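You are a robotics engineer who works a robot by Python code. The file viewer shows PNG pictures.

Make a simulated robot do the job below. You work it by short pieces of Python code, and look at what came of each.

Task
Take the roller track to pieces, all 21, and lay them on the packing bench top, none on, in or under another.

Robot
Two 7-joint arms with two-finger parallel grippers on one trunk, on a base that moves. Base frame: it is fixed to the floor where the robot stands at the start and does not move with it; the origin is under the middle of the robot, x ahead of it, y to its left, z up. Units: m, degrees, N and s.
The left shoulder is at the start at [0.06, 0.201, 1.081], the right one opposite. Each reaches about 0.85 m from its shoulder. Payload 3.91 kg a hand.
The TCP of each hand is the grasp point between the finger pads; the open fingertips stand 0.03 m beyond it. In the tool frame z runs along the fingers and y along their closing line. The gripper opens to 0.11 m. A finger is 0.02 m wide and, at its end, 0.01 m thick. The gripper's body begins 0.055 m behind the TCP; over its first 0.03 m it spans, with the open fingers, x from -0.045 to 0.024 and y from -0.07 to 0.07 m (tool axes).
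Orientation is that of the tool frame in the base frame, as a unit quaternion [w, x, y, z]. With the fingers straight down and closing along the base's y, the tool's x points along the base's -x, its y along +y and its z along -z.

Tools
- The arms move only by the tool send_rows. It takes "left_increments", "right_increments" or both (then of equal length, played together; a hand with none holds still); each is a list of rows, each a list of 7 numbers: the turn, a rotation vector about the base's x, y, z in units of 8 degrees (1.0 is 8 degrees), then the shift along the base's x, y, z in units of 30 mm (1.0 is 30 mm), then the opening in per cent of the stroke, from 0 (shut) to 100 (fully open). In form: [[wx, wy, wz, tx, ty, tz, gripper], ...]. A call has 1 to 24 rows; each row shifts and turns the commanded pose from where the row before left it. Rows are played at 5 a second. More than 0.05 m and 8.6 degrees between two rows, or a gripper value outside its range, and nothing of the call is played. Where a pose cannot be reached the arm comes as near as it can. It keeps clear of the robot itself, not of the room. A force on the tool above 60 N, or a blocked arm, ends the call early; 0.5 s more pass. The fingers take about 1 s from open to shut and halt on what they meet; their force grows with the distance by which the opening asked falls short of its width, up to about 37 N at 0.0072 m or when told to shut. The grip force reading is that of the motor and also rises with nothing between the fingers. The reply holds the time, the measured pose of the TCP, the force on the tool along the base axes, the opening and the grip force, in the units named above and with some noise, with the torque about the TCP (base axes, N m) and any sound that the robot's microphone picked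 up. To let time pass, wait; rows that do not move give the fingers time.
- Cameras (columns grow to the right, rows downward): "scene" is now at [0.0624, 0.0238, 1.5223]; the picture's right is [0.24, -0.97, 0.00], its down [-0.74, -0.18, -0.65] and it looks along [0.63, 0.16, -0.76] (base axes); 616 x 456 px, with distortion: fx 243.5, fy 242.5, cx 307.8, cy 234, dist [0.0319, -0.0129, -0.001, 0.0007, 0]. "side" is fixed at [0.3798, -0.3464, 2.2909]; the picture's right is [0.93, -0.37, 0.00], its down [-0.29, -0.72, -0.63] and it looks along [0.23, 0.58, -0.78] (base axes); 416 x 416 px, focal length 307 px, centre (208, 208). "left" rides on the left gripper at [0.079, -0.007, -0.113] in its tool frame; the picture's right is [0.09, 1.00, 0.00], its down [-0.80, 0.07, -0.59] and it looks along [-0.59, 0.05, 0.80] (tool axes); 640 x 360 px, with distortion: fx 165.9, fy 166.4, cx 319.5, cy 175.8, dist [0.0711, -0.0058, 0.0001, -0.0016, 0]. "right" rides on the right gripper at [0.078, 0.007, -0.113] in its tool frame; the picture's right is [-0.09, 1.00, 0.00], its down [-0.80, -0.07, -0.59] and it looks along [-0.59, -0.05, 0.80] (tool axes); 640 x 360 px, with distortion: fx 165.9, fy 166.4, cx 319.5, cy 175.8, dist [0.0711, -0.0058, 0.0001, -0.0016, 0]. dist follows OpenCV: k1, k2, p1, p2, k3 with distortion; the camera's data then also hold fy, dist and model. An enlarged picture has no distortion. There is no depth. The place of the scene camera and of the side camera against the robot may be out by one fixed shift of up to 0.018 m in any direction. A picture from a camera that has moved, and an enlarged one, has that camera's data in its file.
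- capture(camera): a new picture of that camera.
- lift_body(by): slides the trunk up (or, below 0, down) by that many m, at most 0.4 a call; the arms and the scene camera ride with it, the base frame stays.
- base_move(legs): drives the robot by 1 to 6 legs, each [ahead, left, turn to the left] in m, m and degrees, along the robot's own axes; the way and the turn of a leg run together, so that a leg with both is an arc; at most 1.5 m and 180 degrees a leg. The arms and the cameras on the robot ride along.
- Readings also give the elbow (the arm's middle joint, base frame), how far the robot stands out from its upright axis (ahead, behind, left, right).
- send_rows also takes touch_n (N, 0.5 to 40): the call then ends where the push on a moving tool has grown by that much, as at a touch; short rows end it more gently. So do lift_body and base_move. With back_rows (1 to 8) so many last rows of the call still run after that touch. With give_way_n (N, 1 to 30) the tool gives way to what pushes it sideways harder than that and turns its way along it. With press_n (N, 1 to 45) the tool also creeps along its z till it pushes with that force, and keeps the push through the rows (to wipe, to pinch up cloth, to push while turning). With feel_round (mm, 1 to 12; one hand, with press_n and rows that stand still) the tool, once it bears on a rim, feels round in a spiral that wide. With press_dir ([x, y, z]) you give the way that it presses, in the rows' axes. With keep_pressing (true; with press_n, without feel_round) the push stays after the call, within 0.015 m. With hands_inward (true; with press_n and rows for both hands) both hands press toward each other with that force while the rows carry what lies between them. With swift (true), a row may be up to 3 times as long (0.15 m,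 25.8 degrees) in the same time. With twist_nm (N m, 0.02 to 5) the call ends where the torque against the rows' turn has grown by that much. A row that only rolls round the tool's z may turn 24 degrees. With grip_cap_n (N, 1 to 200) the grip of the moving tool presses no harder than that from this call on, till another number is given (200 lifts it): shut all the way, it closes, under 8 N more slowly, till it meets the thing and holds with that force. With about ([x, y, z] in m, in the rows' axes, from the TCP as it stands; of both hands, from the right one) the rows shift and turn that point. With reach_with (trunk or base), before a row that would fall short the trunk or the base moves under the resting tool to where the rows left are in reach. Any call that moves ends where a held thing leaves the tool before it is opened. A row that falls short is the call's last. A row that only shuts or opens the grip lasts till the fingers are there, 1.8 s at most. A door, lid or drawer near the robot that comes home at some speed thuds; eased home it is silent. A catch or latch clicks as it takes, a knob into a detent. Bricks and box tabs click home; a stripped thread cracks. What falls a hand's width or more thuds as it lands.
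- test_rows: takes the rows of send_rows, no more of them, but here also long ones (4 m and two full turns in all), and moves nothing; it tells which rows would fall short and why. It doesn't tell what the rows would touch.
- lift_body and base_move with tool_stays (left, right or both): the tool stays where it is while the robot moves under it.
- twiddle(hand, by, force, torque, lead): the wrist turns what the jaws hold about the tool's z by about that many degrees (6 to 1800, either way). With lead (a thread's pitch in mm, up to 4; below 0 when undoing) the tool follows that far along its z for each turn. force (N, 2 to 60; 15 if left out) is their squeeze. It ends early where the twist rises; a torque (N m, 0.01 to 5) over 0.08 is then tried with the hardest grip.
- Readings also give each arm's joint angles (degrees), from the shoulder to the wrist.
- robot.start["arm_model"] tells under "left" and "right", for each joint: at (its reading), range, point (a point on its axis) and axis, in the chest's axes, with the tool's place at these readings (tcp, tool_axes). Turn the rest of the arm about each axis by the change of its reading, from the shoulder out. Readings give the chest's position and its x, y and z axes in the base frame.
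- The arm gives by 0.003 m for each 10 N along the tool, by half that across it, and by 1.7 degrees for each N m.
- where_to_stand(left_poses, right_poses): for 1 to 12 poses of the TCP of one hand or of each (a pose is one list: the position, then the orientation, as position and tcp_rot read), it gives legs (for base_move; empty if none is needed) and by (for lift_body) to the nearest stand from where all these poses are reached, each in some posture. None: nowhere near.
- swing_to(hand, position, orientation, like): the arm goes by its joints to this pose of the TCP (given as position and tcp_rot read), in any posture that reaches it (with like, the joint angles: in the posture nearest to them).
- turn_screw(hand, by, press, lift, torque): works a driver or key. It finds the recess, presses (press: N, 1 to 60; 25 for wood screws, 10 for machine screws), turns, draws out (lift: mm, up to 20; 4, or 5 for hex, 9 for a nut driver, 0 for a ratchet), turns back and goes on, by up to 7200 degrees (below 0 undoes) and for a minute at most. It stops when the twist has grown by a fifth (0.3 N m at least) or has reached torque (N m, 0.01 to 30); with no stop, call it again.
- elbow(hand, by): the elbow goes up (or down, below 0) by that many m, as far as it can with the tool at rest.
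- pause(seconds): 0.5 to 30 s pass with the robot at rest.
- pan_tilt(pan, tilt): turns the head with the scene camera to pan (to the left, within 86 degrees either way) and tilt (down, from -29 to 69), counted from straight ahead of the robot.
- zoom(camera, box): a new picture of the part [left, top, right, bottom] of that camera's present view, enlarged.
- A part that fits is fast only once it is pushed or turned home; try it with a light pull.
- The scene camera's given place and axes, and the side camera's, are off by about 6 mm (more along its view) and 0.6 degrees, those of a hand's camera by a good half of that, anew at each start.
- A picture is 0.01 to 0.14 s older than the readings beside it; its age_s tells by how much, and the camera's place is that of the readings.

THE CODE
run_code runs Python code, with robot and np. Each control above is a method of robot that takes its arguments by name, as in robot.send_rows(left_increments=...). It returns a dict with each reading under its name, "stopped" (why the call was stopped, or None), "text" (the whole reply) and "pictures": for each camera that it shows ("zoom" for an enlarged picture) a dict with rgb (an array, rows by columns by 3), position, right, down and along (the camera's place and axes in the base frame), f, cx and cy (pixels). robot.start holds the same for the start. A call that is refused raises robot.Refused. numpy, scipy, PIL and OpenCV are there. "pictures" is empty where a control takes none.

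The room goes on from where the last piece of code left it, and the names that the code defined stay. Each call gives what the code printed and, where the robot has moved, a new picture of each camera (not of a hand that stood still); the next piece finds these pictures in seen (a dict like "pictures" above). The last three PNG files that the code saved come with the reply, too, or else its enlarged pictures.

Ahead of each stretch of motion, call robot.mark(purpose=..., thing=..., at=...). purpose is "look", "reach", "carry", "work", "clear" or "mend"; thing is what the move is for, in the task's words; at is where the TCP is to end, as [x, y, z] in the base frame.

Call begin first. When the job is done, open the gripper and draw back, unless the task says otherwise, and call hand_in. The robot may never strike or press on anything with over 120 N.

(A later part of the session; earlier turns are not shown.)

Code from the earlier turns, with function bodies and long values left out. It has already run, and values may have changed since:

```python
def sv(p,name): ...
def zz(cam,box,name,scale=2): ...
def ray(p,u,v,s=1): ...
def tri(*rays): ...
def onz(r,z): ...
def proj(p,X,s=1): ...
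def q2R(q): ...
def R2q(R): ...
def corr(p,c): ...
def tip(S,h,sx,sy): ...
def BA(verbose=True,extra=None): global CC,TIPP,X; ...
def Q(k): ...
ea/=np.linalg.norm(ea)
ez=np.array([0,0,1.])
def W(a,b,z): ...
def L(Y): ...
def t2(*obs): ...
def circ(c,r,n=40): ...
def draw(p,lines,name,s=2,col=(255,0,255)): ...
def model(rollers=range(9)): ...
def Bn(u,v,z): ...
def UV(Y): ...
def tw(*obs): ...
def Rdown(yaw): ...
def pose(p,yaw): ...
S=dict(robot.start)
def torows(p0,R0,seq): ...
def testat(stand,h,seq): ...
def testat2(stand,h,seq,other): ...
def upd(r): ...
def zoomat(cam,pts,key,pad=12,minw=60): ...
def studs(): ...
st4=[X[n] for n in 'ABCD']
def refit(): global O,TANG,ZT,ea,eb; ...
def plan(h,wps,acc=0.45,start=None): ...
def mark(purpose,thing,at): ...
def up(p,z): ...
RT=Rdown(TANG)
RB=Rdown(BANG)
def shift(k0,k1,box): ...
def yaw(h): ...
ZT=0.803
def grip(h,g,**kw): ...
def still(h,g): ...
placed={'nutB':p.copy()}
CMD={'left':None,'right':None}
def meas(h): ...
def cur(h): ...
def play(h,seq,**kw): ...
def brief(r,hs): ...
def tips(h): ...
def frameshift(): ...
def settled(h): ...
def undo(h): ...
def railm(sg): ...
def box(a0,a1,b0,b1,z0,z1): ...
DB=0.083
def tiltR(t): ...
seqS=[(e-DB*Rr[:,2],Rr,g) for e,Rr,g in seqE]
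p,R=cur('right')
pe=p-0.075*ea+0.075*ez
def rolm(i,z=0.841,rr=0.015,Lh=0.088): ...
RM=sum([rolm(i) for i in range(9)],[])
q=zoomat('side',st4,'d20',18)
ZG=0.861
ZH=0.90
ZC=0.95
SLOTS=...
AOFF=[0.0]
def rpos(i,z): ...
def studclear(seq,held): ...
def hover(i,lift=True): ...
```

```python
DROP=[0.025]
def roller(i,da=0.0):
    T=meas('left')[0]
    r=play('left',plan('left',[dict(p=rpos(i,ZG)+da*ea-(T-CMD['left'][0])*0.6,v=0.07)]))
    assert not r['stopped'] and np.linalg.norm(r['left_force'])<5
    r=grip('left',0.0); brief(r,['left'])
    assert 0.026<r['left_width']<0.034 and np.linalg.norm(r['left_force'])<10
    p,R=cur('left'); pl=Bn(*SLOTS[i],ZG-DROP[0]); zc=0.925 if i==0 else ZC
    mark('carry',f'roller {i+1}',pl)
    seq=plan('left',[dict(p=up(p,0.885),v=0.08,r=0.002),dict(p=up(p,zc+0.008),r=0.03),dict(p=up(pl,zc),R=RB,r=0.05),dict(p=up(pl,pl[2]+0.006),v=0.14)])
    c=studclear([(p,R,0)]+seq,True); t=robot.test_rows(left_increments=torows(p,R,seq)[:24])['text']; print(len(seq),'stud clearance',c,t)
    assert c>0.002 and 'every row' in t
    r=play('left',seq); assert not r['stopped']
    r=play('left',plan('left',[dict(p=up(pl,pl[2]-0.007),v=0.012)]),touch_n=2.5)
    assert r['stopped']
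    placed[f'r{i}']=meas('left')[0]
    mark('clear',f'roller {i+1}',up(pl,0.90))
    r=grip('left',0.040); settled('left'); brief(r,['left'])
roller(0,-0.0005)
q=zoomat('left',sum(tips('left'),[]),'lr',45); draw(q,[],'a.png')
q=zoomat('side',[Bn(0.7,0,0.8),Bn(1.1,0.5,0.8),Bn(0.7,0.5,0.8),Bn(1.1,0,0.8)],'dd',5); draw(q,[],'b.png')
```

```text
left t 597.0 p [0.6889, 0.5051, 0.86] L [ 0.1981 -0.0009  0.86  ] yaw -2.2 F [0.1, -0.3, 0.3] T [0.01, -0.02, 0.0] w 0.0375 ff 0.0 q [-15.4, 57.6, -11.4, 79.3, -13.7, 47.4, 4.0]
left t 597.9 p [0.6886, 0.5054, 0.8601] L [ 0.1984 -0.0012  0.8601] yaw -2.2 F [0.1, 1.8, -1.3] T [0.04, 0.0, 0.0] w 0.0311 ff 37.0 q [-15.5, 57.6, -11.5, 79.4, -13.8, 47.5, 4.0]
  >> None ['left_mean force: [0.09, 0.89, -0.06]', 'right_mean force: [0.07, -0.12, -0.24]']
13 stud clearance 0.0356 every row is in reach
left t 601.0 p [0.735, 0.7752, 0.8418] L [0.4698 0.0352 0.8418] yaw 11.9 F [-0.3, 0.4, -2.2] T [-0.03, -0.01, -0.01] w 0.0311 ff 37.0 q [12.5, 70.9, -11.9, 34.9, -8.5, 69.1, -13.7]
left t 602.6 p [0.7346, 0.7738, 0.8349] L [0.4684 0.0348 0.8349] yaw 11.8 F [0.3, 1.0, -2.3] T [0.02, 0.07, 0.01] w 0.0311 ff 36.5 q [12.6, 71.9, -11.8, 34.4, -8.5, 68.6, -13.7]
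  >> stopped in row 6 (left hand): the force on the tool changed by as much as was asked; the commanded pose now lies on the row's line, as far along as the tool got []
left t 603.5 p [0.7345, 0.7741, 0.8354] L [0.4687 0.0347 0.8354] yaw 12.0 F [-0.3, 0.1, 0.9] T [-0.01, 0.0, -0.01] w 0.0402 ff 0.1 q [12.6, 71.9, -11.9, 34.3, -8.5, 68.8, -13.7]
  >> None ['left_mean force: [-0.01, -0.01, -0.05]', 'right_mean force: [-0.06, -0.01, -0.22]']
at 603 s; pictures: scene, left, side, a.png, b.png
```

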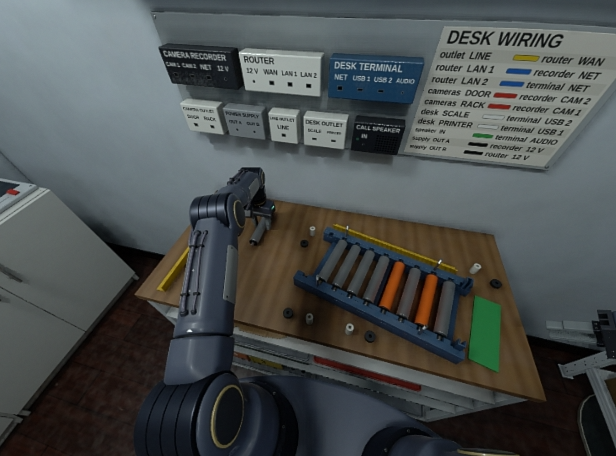

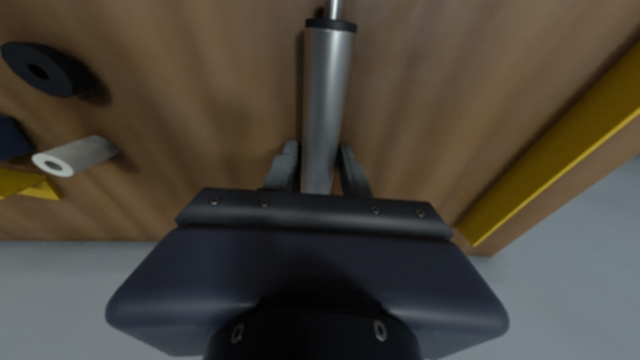

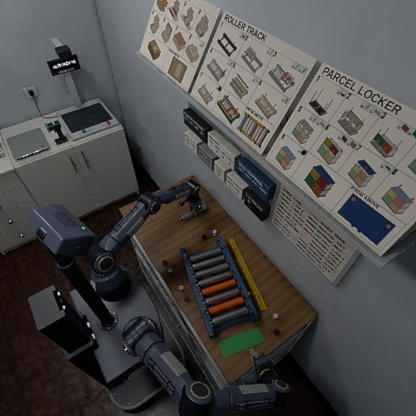

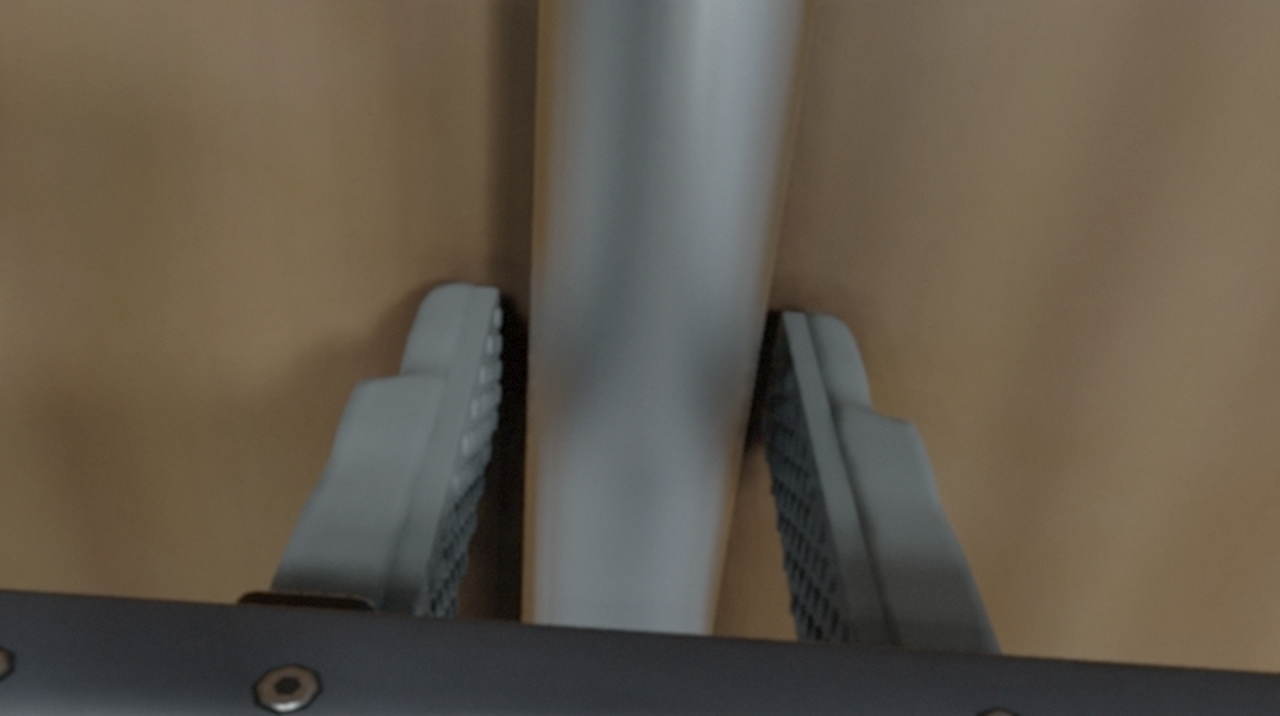

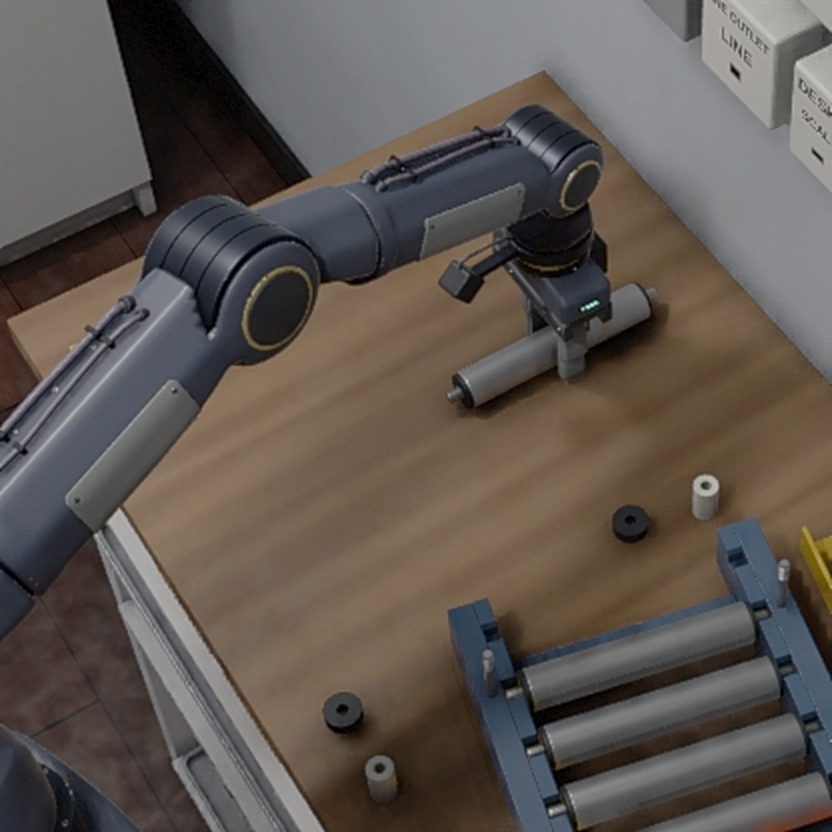

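```python
def hover(i):
    p,R=cur('left')
    mark('reach',f'roller {i+1}',rpos(i,ZG))
    zc=0.925 if i<=3 else ZC
    seq=plan('left',[dict(p=up(p,zc),r=0.05),dict(p=rpos(i,zc+0.005),R=RT,g=0.040,r=0.03),dict(p=rpos(i,ZH),v=0.12)])
    c=studclear(seq,False); t=robot.test_rows(left_increments=torows(p,R,seq)[:24])['text']; print(len(seq),'stud clearance',c,t)
    assert c>0.008 and 'every row' in t
    play('left',seq); T,_=settled('left'); print('settled',L(T))
    a=0.2-0.05*i; q=zoomat('left',sum(tips('left'),[])+[rpos(i,0.84)],'lr',35)
    cam=q['position']; ls=[]
    d=np.array([(cam-W(a,0,0.841))@ea,cam[2]-0.841]); th=np.arctan2(d[1],d[0]); al=np.arccos(0.016/np.linalg.norm(d))
    for s_ in (1,-1): ls.append([W(a+0.016*np.cos(th+s_*al),b,0.841+0.016*np.sin(th+s_*al)) for b in np.linspace(-0.088,0.088,20)])
    draw(q,ls+tips('left'),'a.png')
    ls=[[Bn(u,v-0.103,0.8166),Bn(u,v+0.103,0.8166)] for u,v in SLOTS[:i]]
    q=zoomat('side',[Bn(0.7,0,0.8),Bn(1.1,0.5,0.8),Bn(0.7,0.5,0.8),Bn(1.1,0,0.8)],'dd',5); draw(q,ls,'b.png')
AOFF[0]=-0.0003
hover(1)
```

```text
12 stud clearance 0.091 every row is in reach
left t 606.3 p [0.6847, 0.4554, 0.8998] L [ 0.1483 -0.0032  0.8998] yaw -1.9 F [-1.1, 0.2, 0.0] T [-0.01, 0.01, 0.01] w 0.0402 ff 0.0 q [-22.2, 54.7, -10.8, 80.4, -13.7, 51.4, 10.0]
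settled [ 0.1494 -0.0018  0.9   ]
at 606 s; pictures: scene, left, side, a.png, b.png
```

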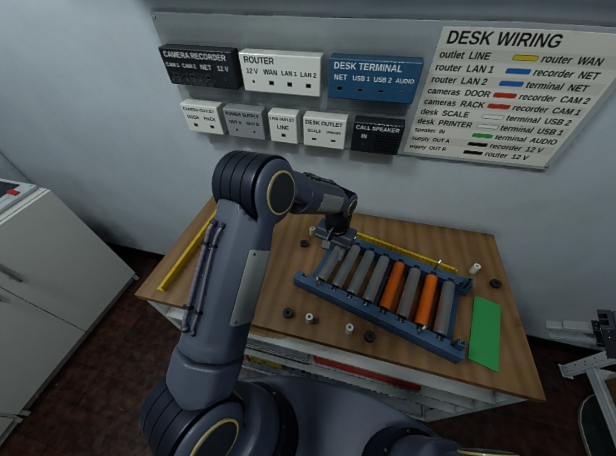

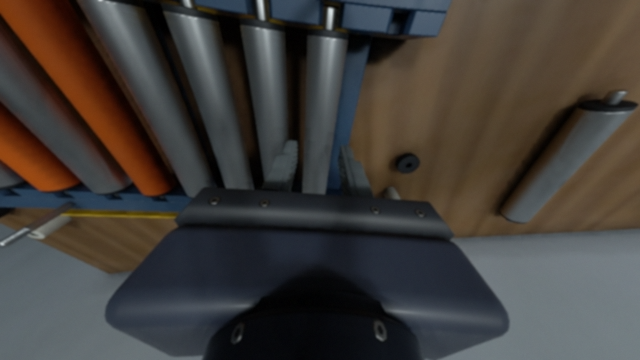

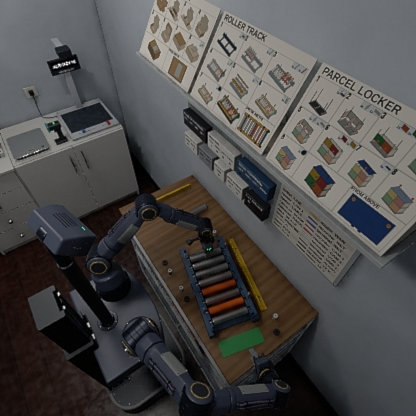

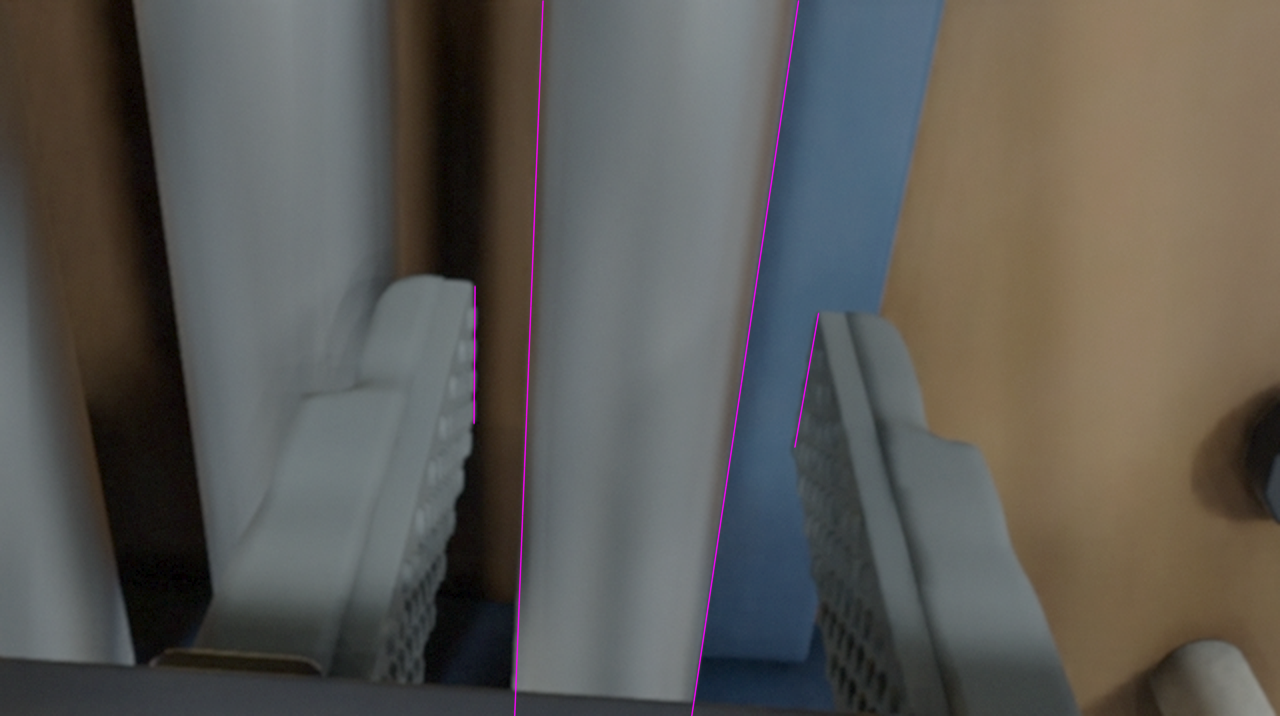

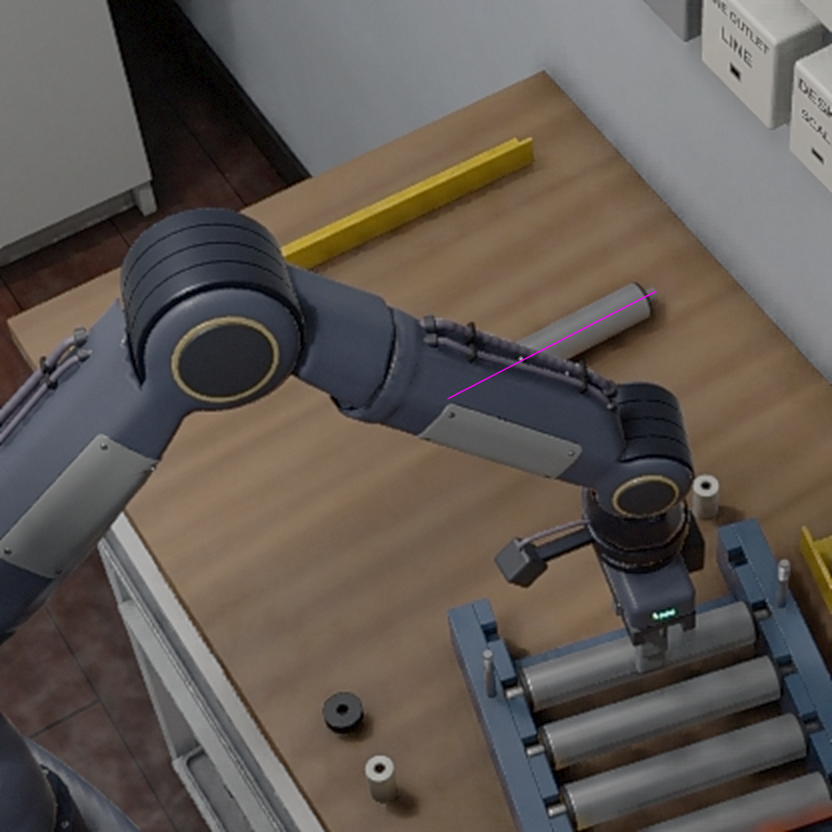

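```python
roller(1,0.0003); hover(2)
```

```text
left t 607.5 p [0.6883, 0.4543, 0.8609] L [1.474e-01 4.000e-04 8.609e-01] yaw -1.9 F [0.7, 0.3, 0.6] T [0.01, 0.0, 0.02] w 0.0402 ff 0.1 q [-20.7, 59.3, -10.9, 79.7, -13.9, 47.2, 10.1]
left t 608.3 p [0.6881, 0.4548, 0.8613] L [1.478e-01 2.000e-04 8.613e-01] yaw -1.9 F [0.0, 2.4, 0.8] T [0.05, -0.04, -0.05] w 0.0311 ff 37.1 q [-20.8, 59.2, -11.0, 79.7, -13.9, 47.3, 10.1]
  >> None ['left_mean force: [0.12, 1.23, -0.32]', 'right_mean force: [0.39, -0.13, -0.02]']
14 stud clearance 0.0012 every row is in reach
Traceback (most recent call last):
  File "code49", line 1, in <module>
    roller(1,0.0003); hover(2)
    ~~~~~~^^^^^^^^^^
  File "code47", line 12, in roller
    assert c>0.002 and 'every row' in t
           ^^^^^^^^^^^^^^^^^^^^^^^^^^^^
AssertionError
at 608 s; pictures: scene, left, side
```

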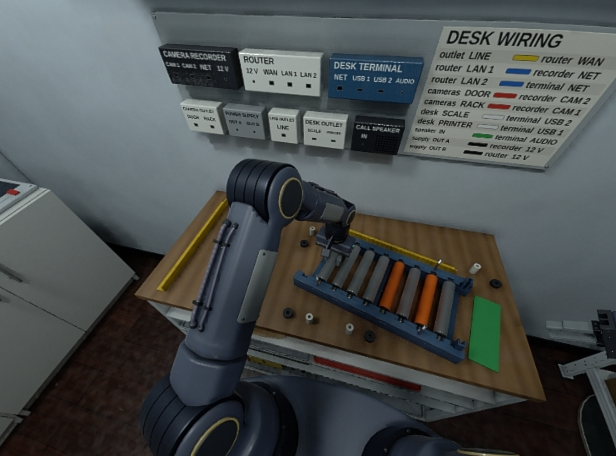

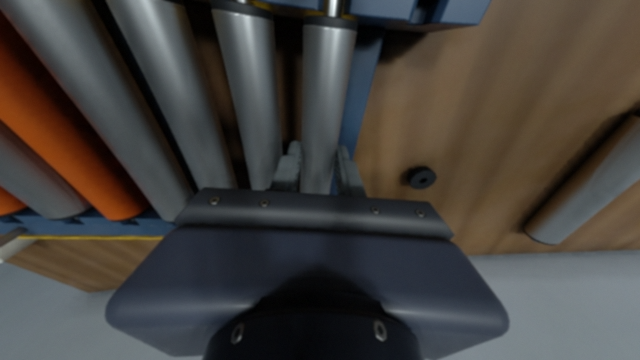

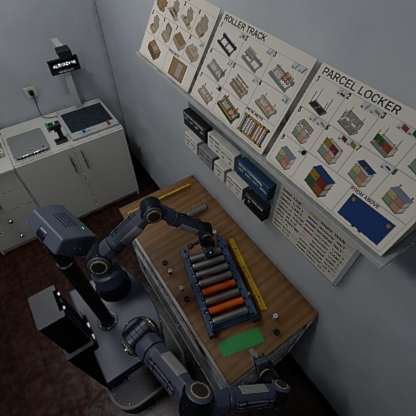

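```python
def studclear(seq,held):
    m=9
    for (p0,R0,_),(p1,R1,_) in zip(seq[:-1],seq[1:]):
        for t in np.linspace(0,1,8):
            p=p0+t*(p1-p0); R=R0 if t<0.5 else R1
            pts=[(p+R@[x,y,0.03],0.003) for x in(-0.01,0.01) for y in (-0.03,0,0.03)]
            if held: pts+=[(p+R@[x,y,0.02+z],0.0) for x in (-0.103,-0.096,0.096,0.103) for y,z in ((0.004,0),(-0.004,0),(0,0.004))]+[(p+R@[x,y,0.02+z],0.0) for x in np.linspace(-0.088,0.088,23) for y,z in ((0.016,0),(-0.016,0),(0,0.016),(0.011,0.011),(-0.011,0.011))]
            Y=np.array([q for q,_ in pts]); rr=np.array([q for _,q in pts])
            for n in 'ABCD':
                d=np.sqrt(((Y[:,:2]-X[n][:2])**2).sum(1)+np.maximum(Y[:,2]-0.906,0)**2)-rr-0.004; m=min(m,d.min())
    return round(m,4)
def rpick(i,da=0.0):
    T=meas('left')[0]
    r=play('left',plan('left',[dict(p=rpos(i,ZG)+da*ea-(T-CMD['left'][0])*0.6,v=0.07)]))
    assert not r['stopped'] and np.linalg.norm(r['left_force'])<5
    r=grip('left',0.0); brief(r,['left'])
    assert 0.026<r['left_width']<0.034 and np.linalg.norm(r['left_force'])<10
def rcarry(i):
    p,R=cur('left'); pl=Bn(*SLOTS[i],ZG-DROP[0]); zc=ZC
    mark('carry',f'roller {i+1}',pl)
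    if i==1: first=[dict(p=up(p,0.895),v=0.08,r=0.012),dict(p=up(p+0.04*ea,0.925),r=0.02)]; zc=0.925
    elif i==7: first=[dict(p=up(p,0.895),v=0.08,r=0.012),dict(p=up(p+0.05*ea,0.955),r=0.025)]
    else: first=[dict(p=up(p,0.885),v=0.08,r=0.002),dict(p=up(p,zc+0.008),r=0.03)]
    seq=plan('left',first+[dict(p=up(pl,zc+0.005),R=RB,r=0.05),dict(p=up(pl,pl[2]+0.006),v=0.14)])
    c=studclear([(p,R,0)]+seq,True); t=robot.test_rows(left_increments=torows(p,R,seq)[:24])['text']; print(len(seq),'stud clearance',c,t)
    assert c>0.004 and 'every row' in t
    r=play('left',seq); assert not r['stopped']
    r=play('left',plan('left',[dict(p=up(pl,pl[2]-0.007),v=0.012)]),touch_n=2.5)
    assert r['stopped']
    placed[f'r{i}']=meas('left')[0]
    mark('clear',f'roller {i+1}',up(pl,0.90))
    r=grip('left',0.040); settled('left'); brief(r,['left'])
rcarry(1); hover(2)
```

```text
13 stud clearance 0.0053 every row is in reach
left t 611.4 p [0.7419, 0.7174, 0.8409] L [0.4123 0.0442 0.8409] yaw 12.2 F [-0.1, 0.2, -1.4] T [0.03, -0.03, -0.01] w 0.0311 ff 37.4 q [6.7, 68.4, -12.1, 44.2, -9.5, 63.8, -7.4]
left t 612.7 p [0.7446, 0.72, 0.8368] L [0.415  0.0468 0.8368] yaw 12.2 F [0.0, 0.1, -3.0] T [0.01, -0.04, 0.0] w 0.0311 ff 36.8 q [7.0, 69.2, -12.1, 43.5, -9.4, 63.7, -7.5]
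  >> stopped in row 4 (left hand): the force on the tool changed by as much as was asked; the commanded pose now lies on the row's line, as far along as the tool got []
left t 613.5 p [0.7453, 0.718, 0.8371] L [0.413  0.0476 0.8371] yaw 12.2 F [-0.1, 0.2, 0.3] T [-0.01, -0.02, 0.01] w 0.0405 ff 0.0 q [6.9, 69.4, -12.1, 43.4, -9.5, 63.8, -7.4]
  >> None ['left_mean force: [0.01, 0.1, -0.91]', 'right_mean force: [-0.02, 0.05, 0.3]']
12 stud clearance 0.0813 every row is in reach
left t 616.4 p [0.6857, 0.4049, 0.9007] L [ 9.790e-02 -3.000e-04  9.007e-01] yaw -2.1 F [-0.3, -0.8, 0.0] T [-0.01, -0.02, 0.0] w 0.0405 ff 0.0 q [-26.6, 57.1, -9.7, 78.8, -13.1, 52.1, 14.9]
settled [1.001e-01 6.000e-04 9.007e-01]
at 616 s; pictures: scene, left, side, a.png, b.png
```

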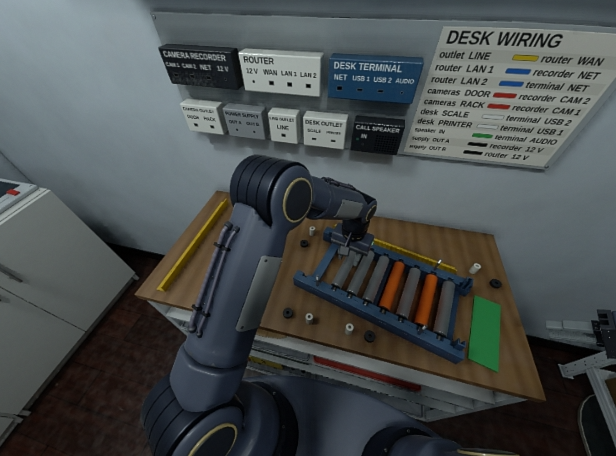

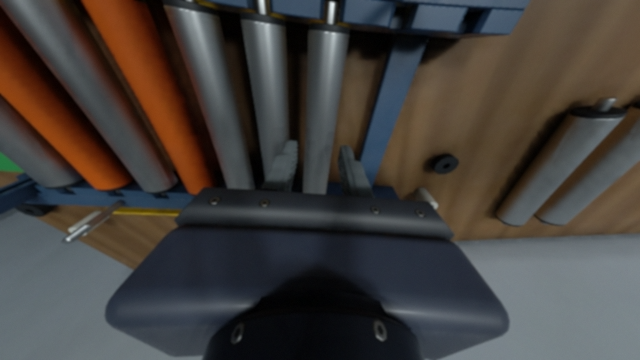

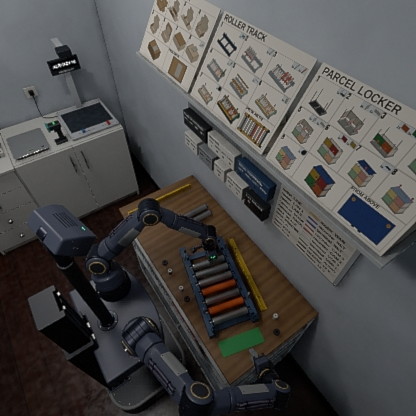

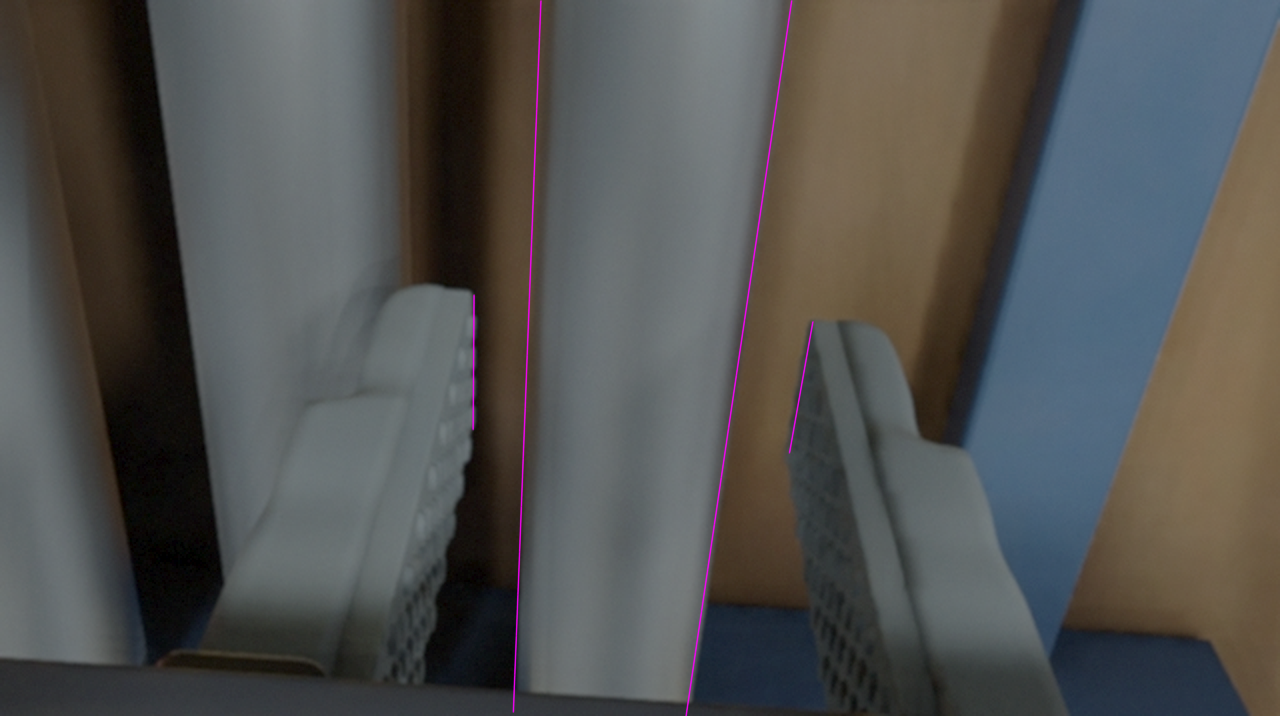

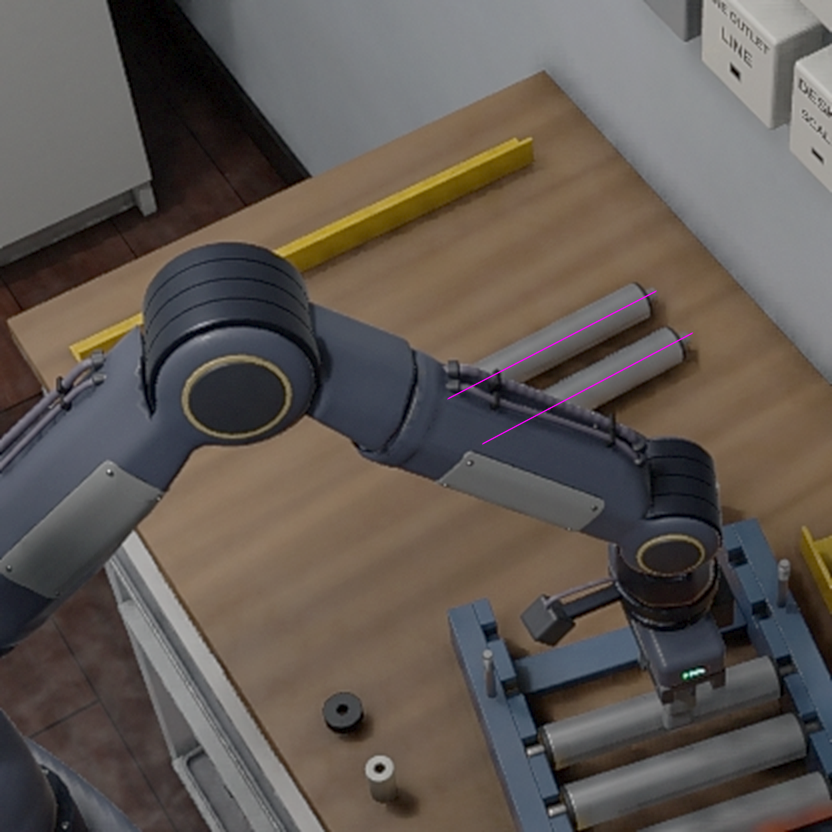

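```python
AOFF[0]=0.0005
rpick(2); rcarry(2); hover(3)
```

```text
left t 617.6 p [0.6854, 0.4072, 0.8602] L [ 1.002e-01 -7.000e-04  8.602e-01] yaw -2.1 F [0.4, 0.0, -0.2] T [0.03, 0.0, -0.01] w 0.0405 ff 0.0 q [-25.3, 61.2, -10.0, 79.3, -13.4, 47.3, 15.1]
left t 618.3 p [0.6859, 0.4074, 0.8604] L [ 1.004e-01 -2.000e-04  8.604e-01] yaw -2.1 F [-0.1, -0.6, -0.1] T [0.01, -0.02, 0.02] w 0.0313 ff 37.0 q [-25.3, 61.3, -10.0, 79.1, -13.4, 47.5, 15.0]
  >> None ['left_mean force: [-0.04, -0.11, -0.35]', 'right_mean force: [0.1, -0.21, -0.07]']
15 stud clearance 0.017 every row is in reach
left t 621.7 p [0.7583, 0.6656, 0.8417] L [0.3611 0.0625 0.8417] yaw 12.3 F [0.7, -0.1, -3.1] T [0.01, -0.01, 0.01] w 0.0313 ff 37.6 q [1.9, 69.2, -12.0, 46.3, -9.5, 62.8, -2.0]
left t 623.3 p [0.7575, 0.6669, 0.8339] L [0.3624 0.0617 0.8339] yaw 12.3 F [0.4, -0.8, -2.1] T [0.04, -0.13, -0.01] w 0.0313 ff 36.6 q [2.1, 70.0, -12.0, 46.0, -9.4, 62.4, -2.1]
  >> stopped in row 5 (left hand): the force on the tool changed by as much as was asked; the commanded pose now lies on the row's line, as far along as the tool got []
left t 624.2 p [0.7595, 0.6661, 0.835] L [0.3617 0.0637 0.835 ] yaw 12.5 F [-0.1, 0.3, -0.5] T [0.0, 0.04, 0.01] w 0.0402 ff 0.0 q [2.1, 70.1, -12.0, 45.5, -9.4, 62.7, -2.1]
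  >> None ['left_mean force: [-0.25, 0.04, -0.44]', 'right_mean force: [-0.05, 0.22, -0.08]']
12 stud clearance 0.065 every row is in reach
left t 627.3 p [0.6828, 0.3582, 0.899] L [ 0.0511 -0.0015  0.899 ] yaw -2.1 F [0.7, 0.1, 0.8] T [0.02, 0.03, -0.02] w 0.0402 ff 0.2 q [-31.3, 59.6, -9.2, 77.5, -12.4, 52.5, 19.8]
settled [ 0.0509 -0.002   0.8986]
at 627 s; pictures: scene, left, side, a.png, b.png
```

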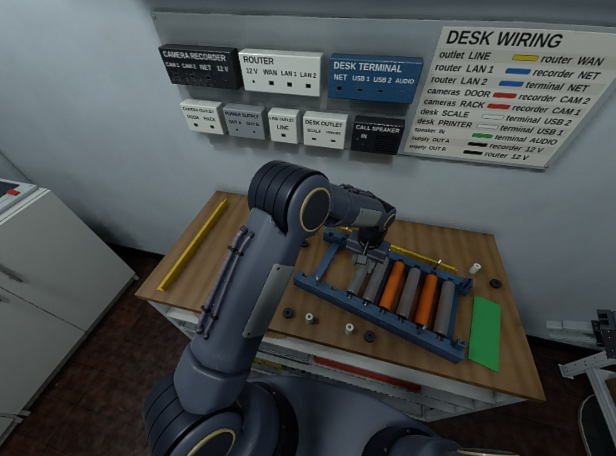

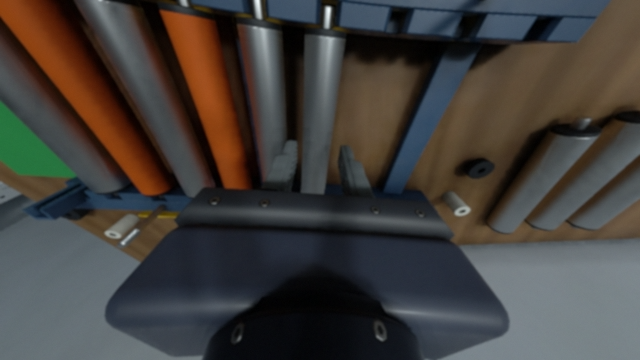

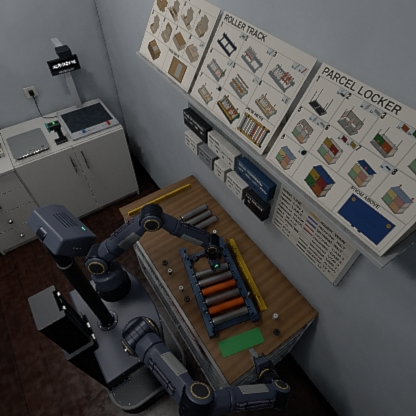

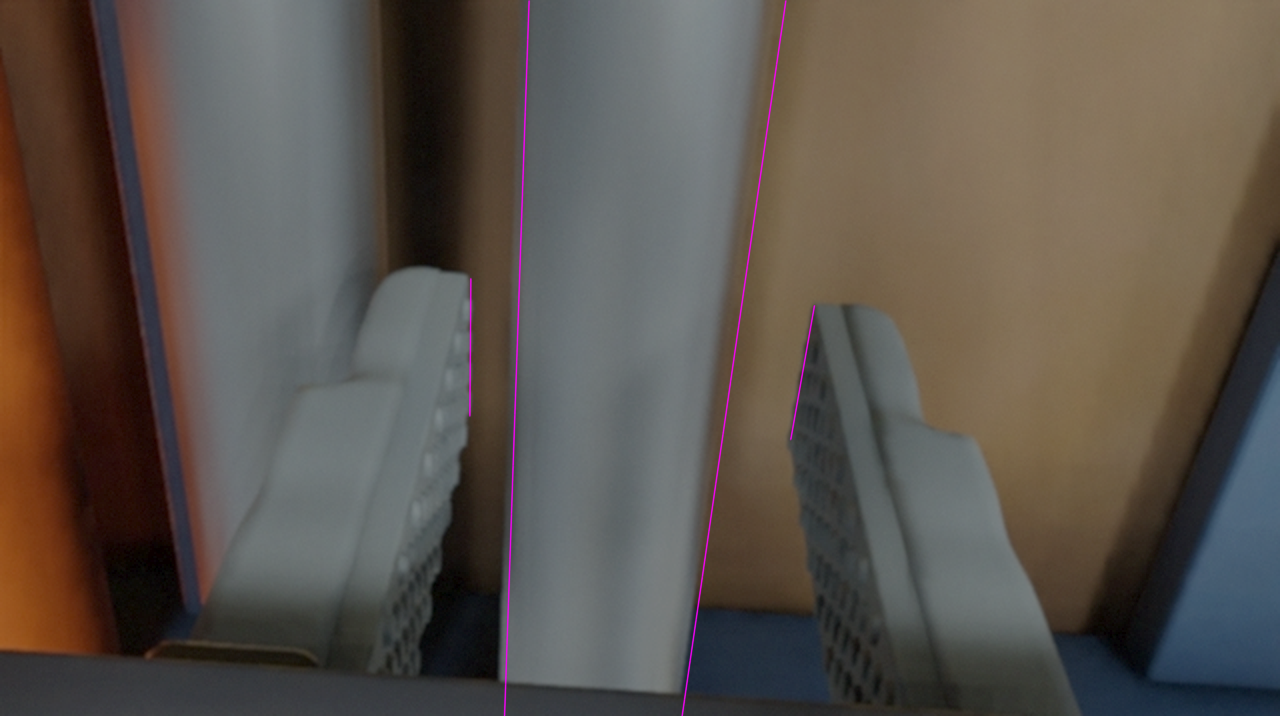

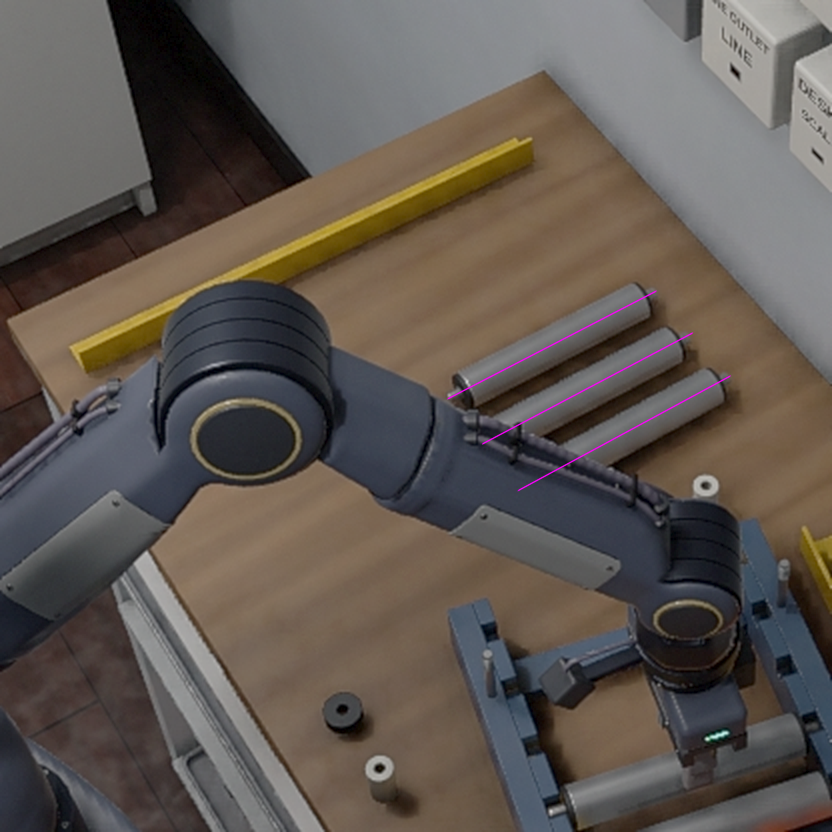

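```python
AOFF[0]=0.0
rpick(3,-0.0006); rcarry(3); hover(4)
```

```text
left t 628.6 p [0.6841, 0.357, 0.8602] L [ 5.000e-02 -1.000e-04  8.602e-01] yaw -2.1 F [-0.1, 1.1, 0.2] T [-0.01, 0.01, -0.04] w 0.0402 ff 0.1 q [-30.3, 64.0, -9.4, 77.0, -12.7, 48.6, 20.0]
left t 629.3 p [0.6838, 0.357, 0.8605] L [ 5.000e-02 -4.000e-04  8.605e-01] yaw -1.9 F [0.0, 0.9, -0.2] T [0.03, 0.03, -0.01] w 0.0311 ff 36.8 q [-30.3, 64.0, -9.4, 76.9, -12.7, 48.7, 20.1]
  >> None ['left_mean force: [-0.28, 0.38, -0.08]', 'right_mean force: [-0.05, 0.0, 0.17]']
21 stud clearance 0.0117 every row is in reach
left t 634.5 p [0.4699, 0.8744, 0.8405] L [ 0.559  -0.2334  0.8405] yaw 12.1 F [0.3, -0.1, -3.7] T [0.01, 0.0, 0.02] w 0.0311 ff 37.0 q [30.7, 42.1, -16.5, 83.2, -5.2, 42.7, -39.0]
left t 635.9 p [0.4699, 0.8732, 0.8353] L [ 0.5578 -0.2334  0.8353] yaw 12.1 F [-0.5, -1.0, -0.7] T [-0.01, -0.13, -0.01] w 0.0311 ff 37.0 q [30.8, 42.5, -16.4, 83.4, -5.2, 42.0, -38.9]
  >> stopped in row 4 (left hand): the force on the tool changed by as much as was asked; the commanded pose now lies on the row's line, as far along as the tool got []
left t 636.6 p [0.4694, 0.8737, 0.8349] L [ 0.5583 -0.2339  0.8349] yaw 12.1 F [0.4, 0.8, 0.6] T [-0.03, 0.02, -0.02] w 0.0402 ff 0.1 q [30.9, 42.6, -16.4, 83.3, -5.2, 42.0, -39.0]
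  >> None ['left_mean force: [-0.29, -0.04, -0.59]', 'right_mean force: [0.09, -0.26, 0.09]']
20 stud clearance 0.0261 every row is in reach
left t 641.8 p [0.681, 0.3075, 0.9024] L [ 4.000e-04 -1.400e-03  9.024e-01] yaw -2.1 F [0.5, -0.2, -0.7] T [0.01, -0.01, -0.03] w 0.0402 ff 0.1 q [-35.3, 62.7, -7.0, 73.2, -13.5, 55.7, 25.6]
settled [ 0.0019 -0.0014  0.9036]
at 642 s; pictures: scene, left, side, a.png, b.png
```

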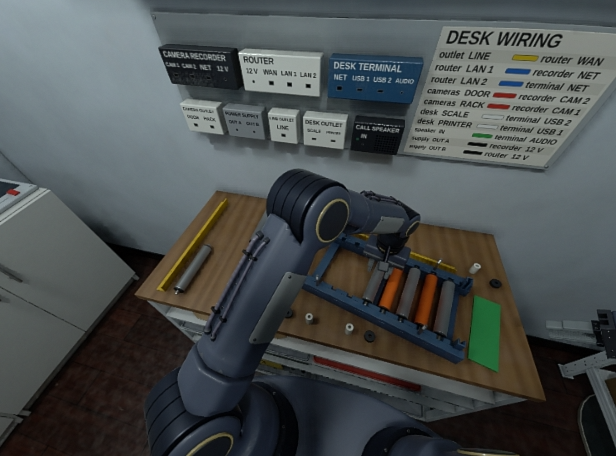

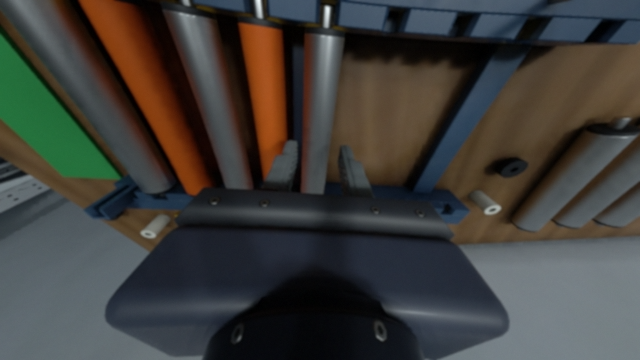

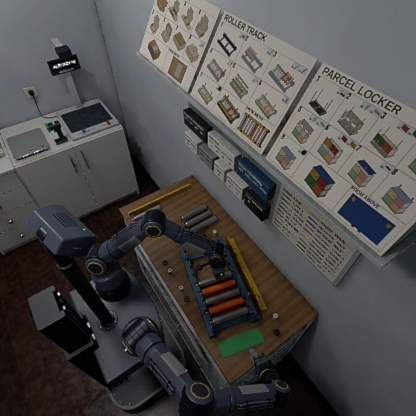

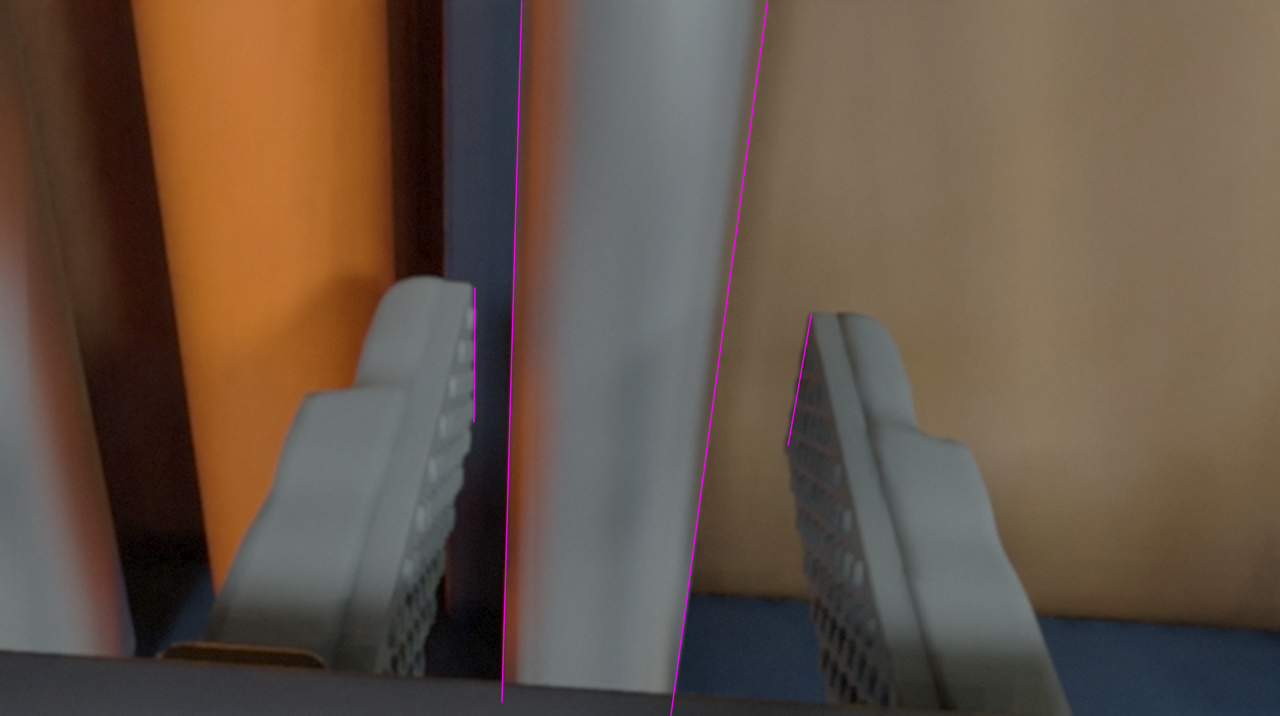

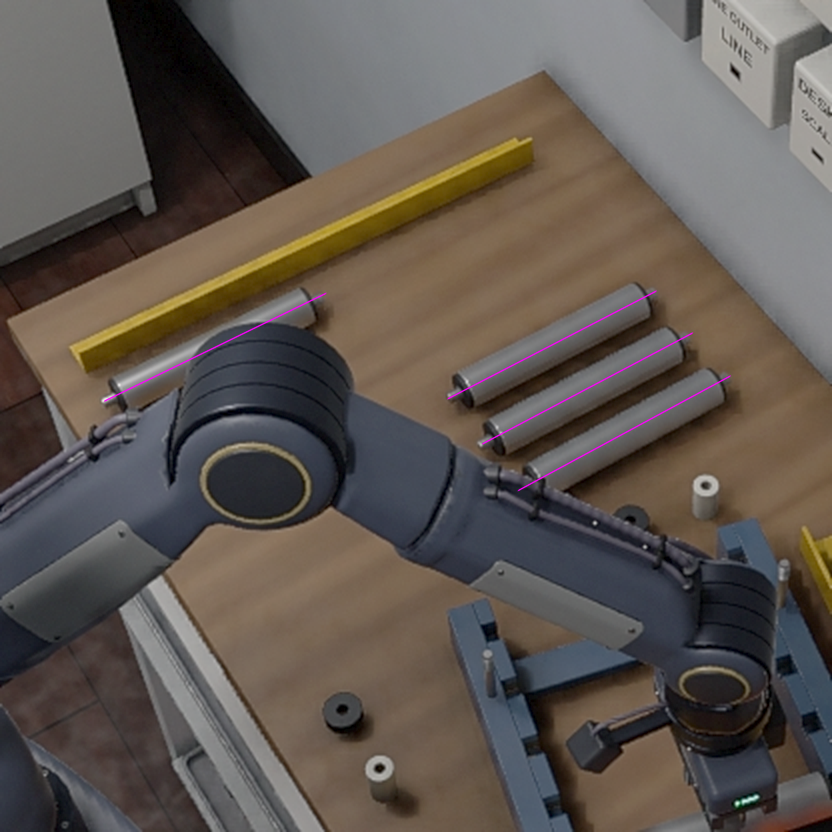

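```python
rpick(4); rcarry(4); hover(5)
```

```text
left t 643.0 p [0.6825, 0.3072, 0.8607] L [1.000e-04 1.000e-04 8.607e-01] yaw -2.1 F [-0.5, -0.3, 0.6] T [0.02, -0.01, -0.02] w 0.0402 ff 0.1 q [-34.1, 67.4, -7.3, 72.9, -13.8, 51.1, 25.7]
left t 644.0 p [0.6822, 0.3068, 0.8611] L [-3.000e-04 -2.000e-04  8.611e-01] yaw -2.1 F [0.0, 0.1, 0.6] T [0.03, -0.03, -0.05] w 0.0313 ff 37.0 q [-34.2, 67.4, -7.4, 72.9, -13.8, 51.2, 25.8]
  >> None ['left_mean force: [0.15, -0.15, -0.04]', 'right_mean force: [0.18, -0.15, -0.01]']
21 stud clearance 0.0111 every row is in reach
left t 649.0 p [0.482, 0.8248, 0.844] L [ 0.5099 -0.2195  0.844 ] yaw 12.2 F [-0.4, 1.2, -2.2] T [0.02, -0.02, 0.0] w 0.0313 ff 37.3 q [24.2, 39.4, -17.2, 91.8, -9.0, 38.2, -30.3]
left t 650.5 p [0.4842, 0.8235, 0.8365] L [ 0.5087 -0.2173  0.8365] yaw 12.3 F [-0.1, -0.2, -2.4] T [-0.04, -0.03, -0.02] w 0.0313 ff 37.2 q [24.6, 40.5, -17.0, 91.8, -8.8, 37.0, -30.2]
  >> stopped in row 5 (left hand): the force on the tool changed by as much as was asked; the commanded pose now lies on the row's line, as far along as the tool got []
left t 651.6 p [0.4838, 0.8233, 0.8369] L [ 0.5085 -0.2177  0.8369] yaw 12.4 F [-0.1, -0.5, 1.2] T [-0.01, 0.0, -0.02] w 0.0401 ff 0.1 q [24.5, 40.5, -17.1, 91.8, -8.9, 37.0, -30.2]
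  >> None ['left_mean force: [-0.1, -0.27, -0.55]', 'right_mean force: [0.13, 0.14, -0.14]']
20 stud clearance 0.0158 every row is in reach
left t 656.1 p [0.6831, 0.2569, 0.9005] L [-0.0501  0.0026  0.9005] yaw -2.4 F [-0.4, 0.4, -0.3] T [0.0, 0.01, 0.01] w 0.0401 ff 0.0 q [-38.7, 67.1, -5.3, 67.2, -12.9, 58.3, 29.3]
settled [-0.0495  0.0024  0.9011]
at 656 s; pictures: scene, left, side, a.png, b.png
```

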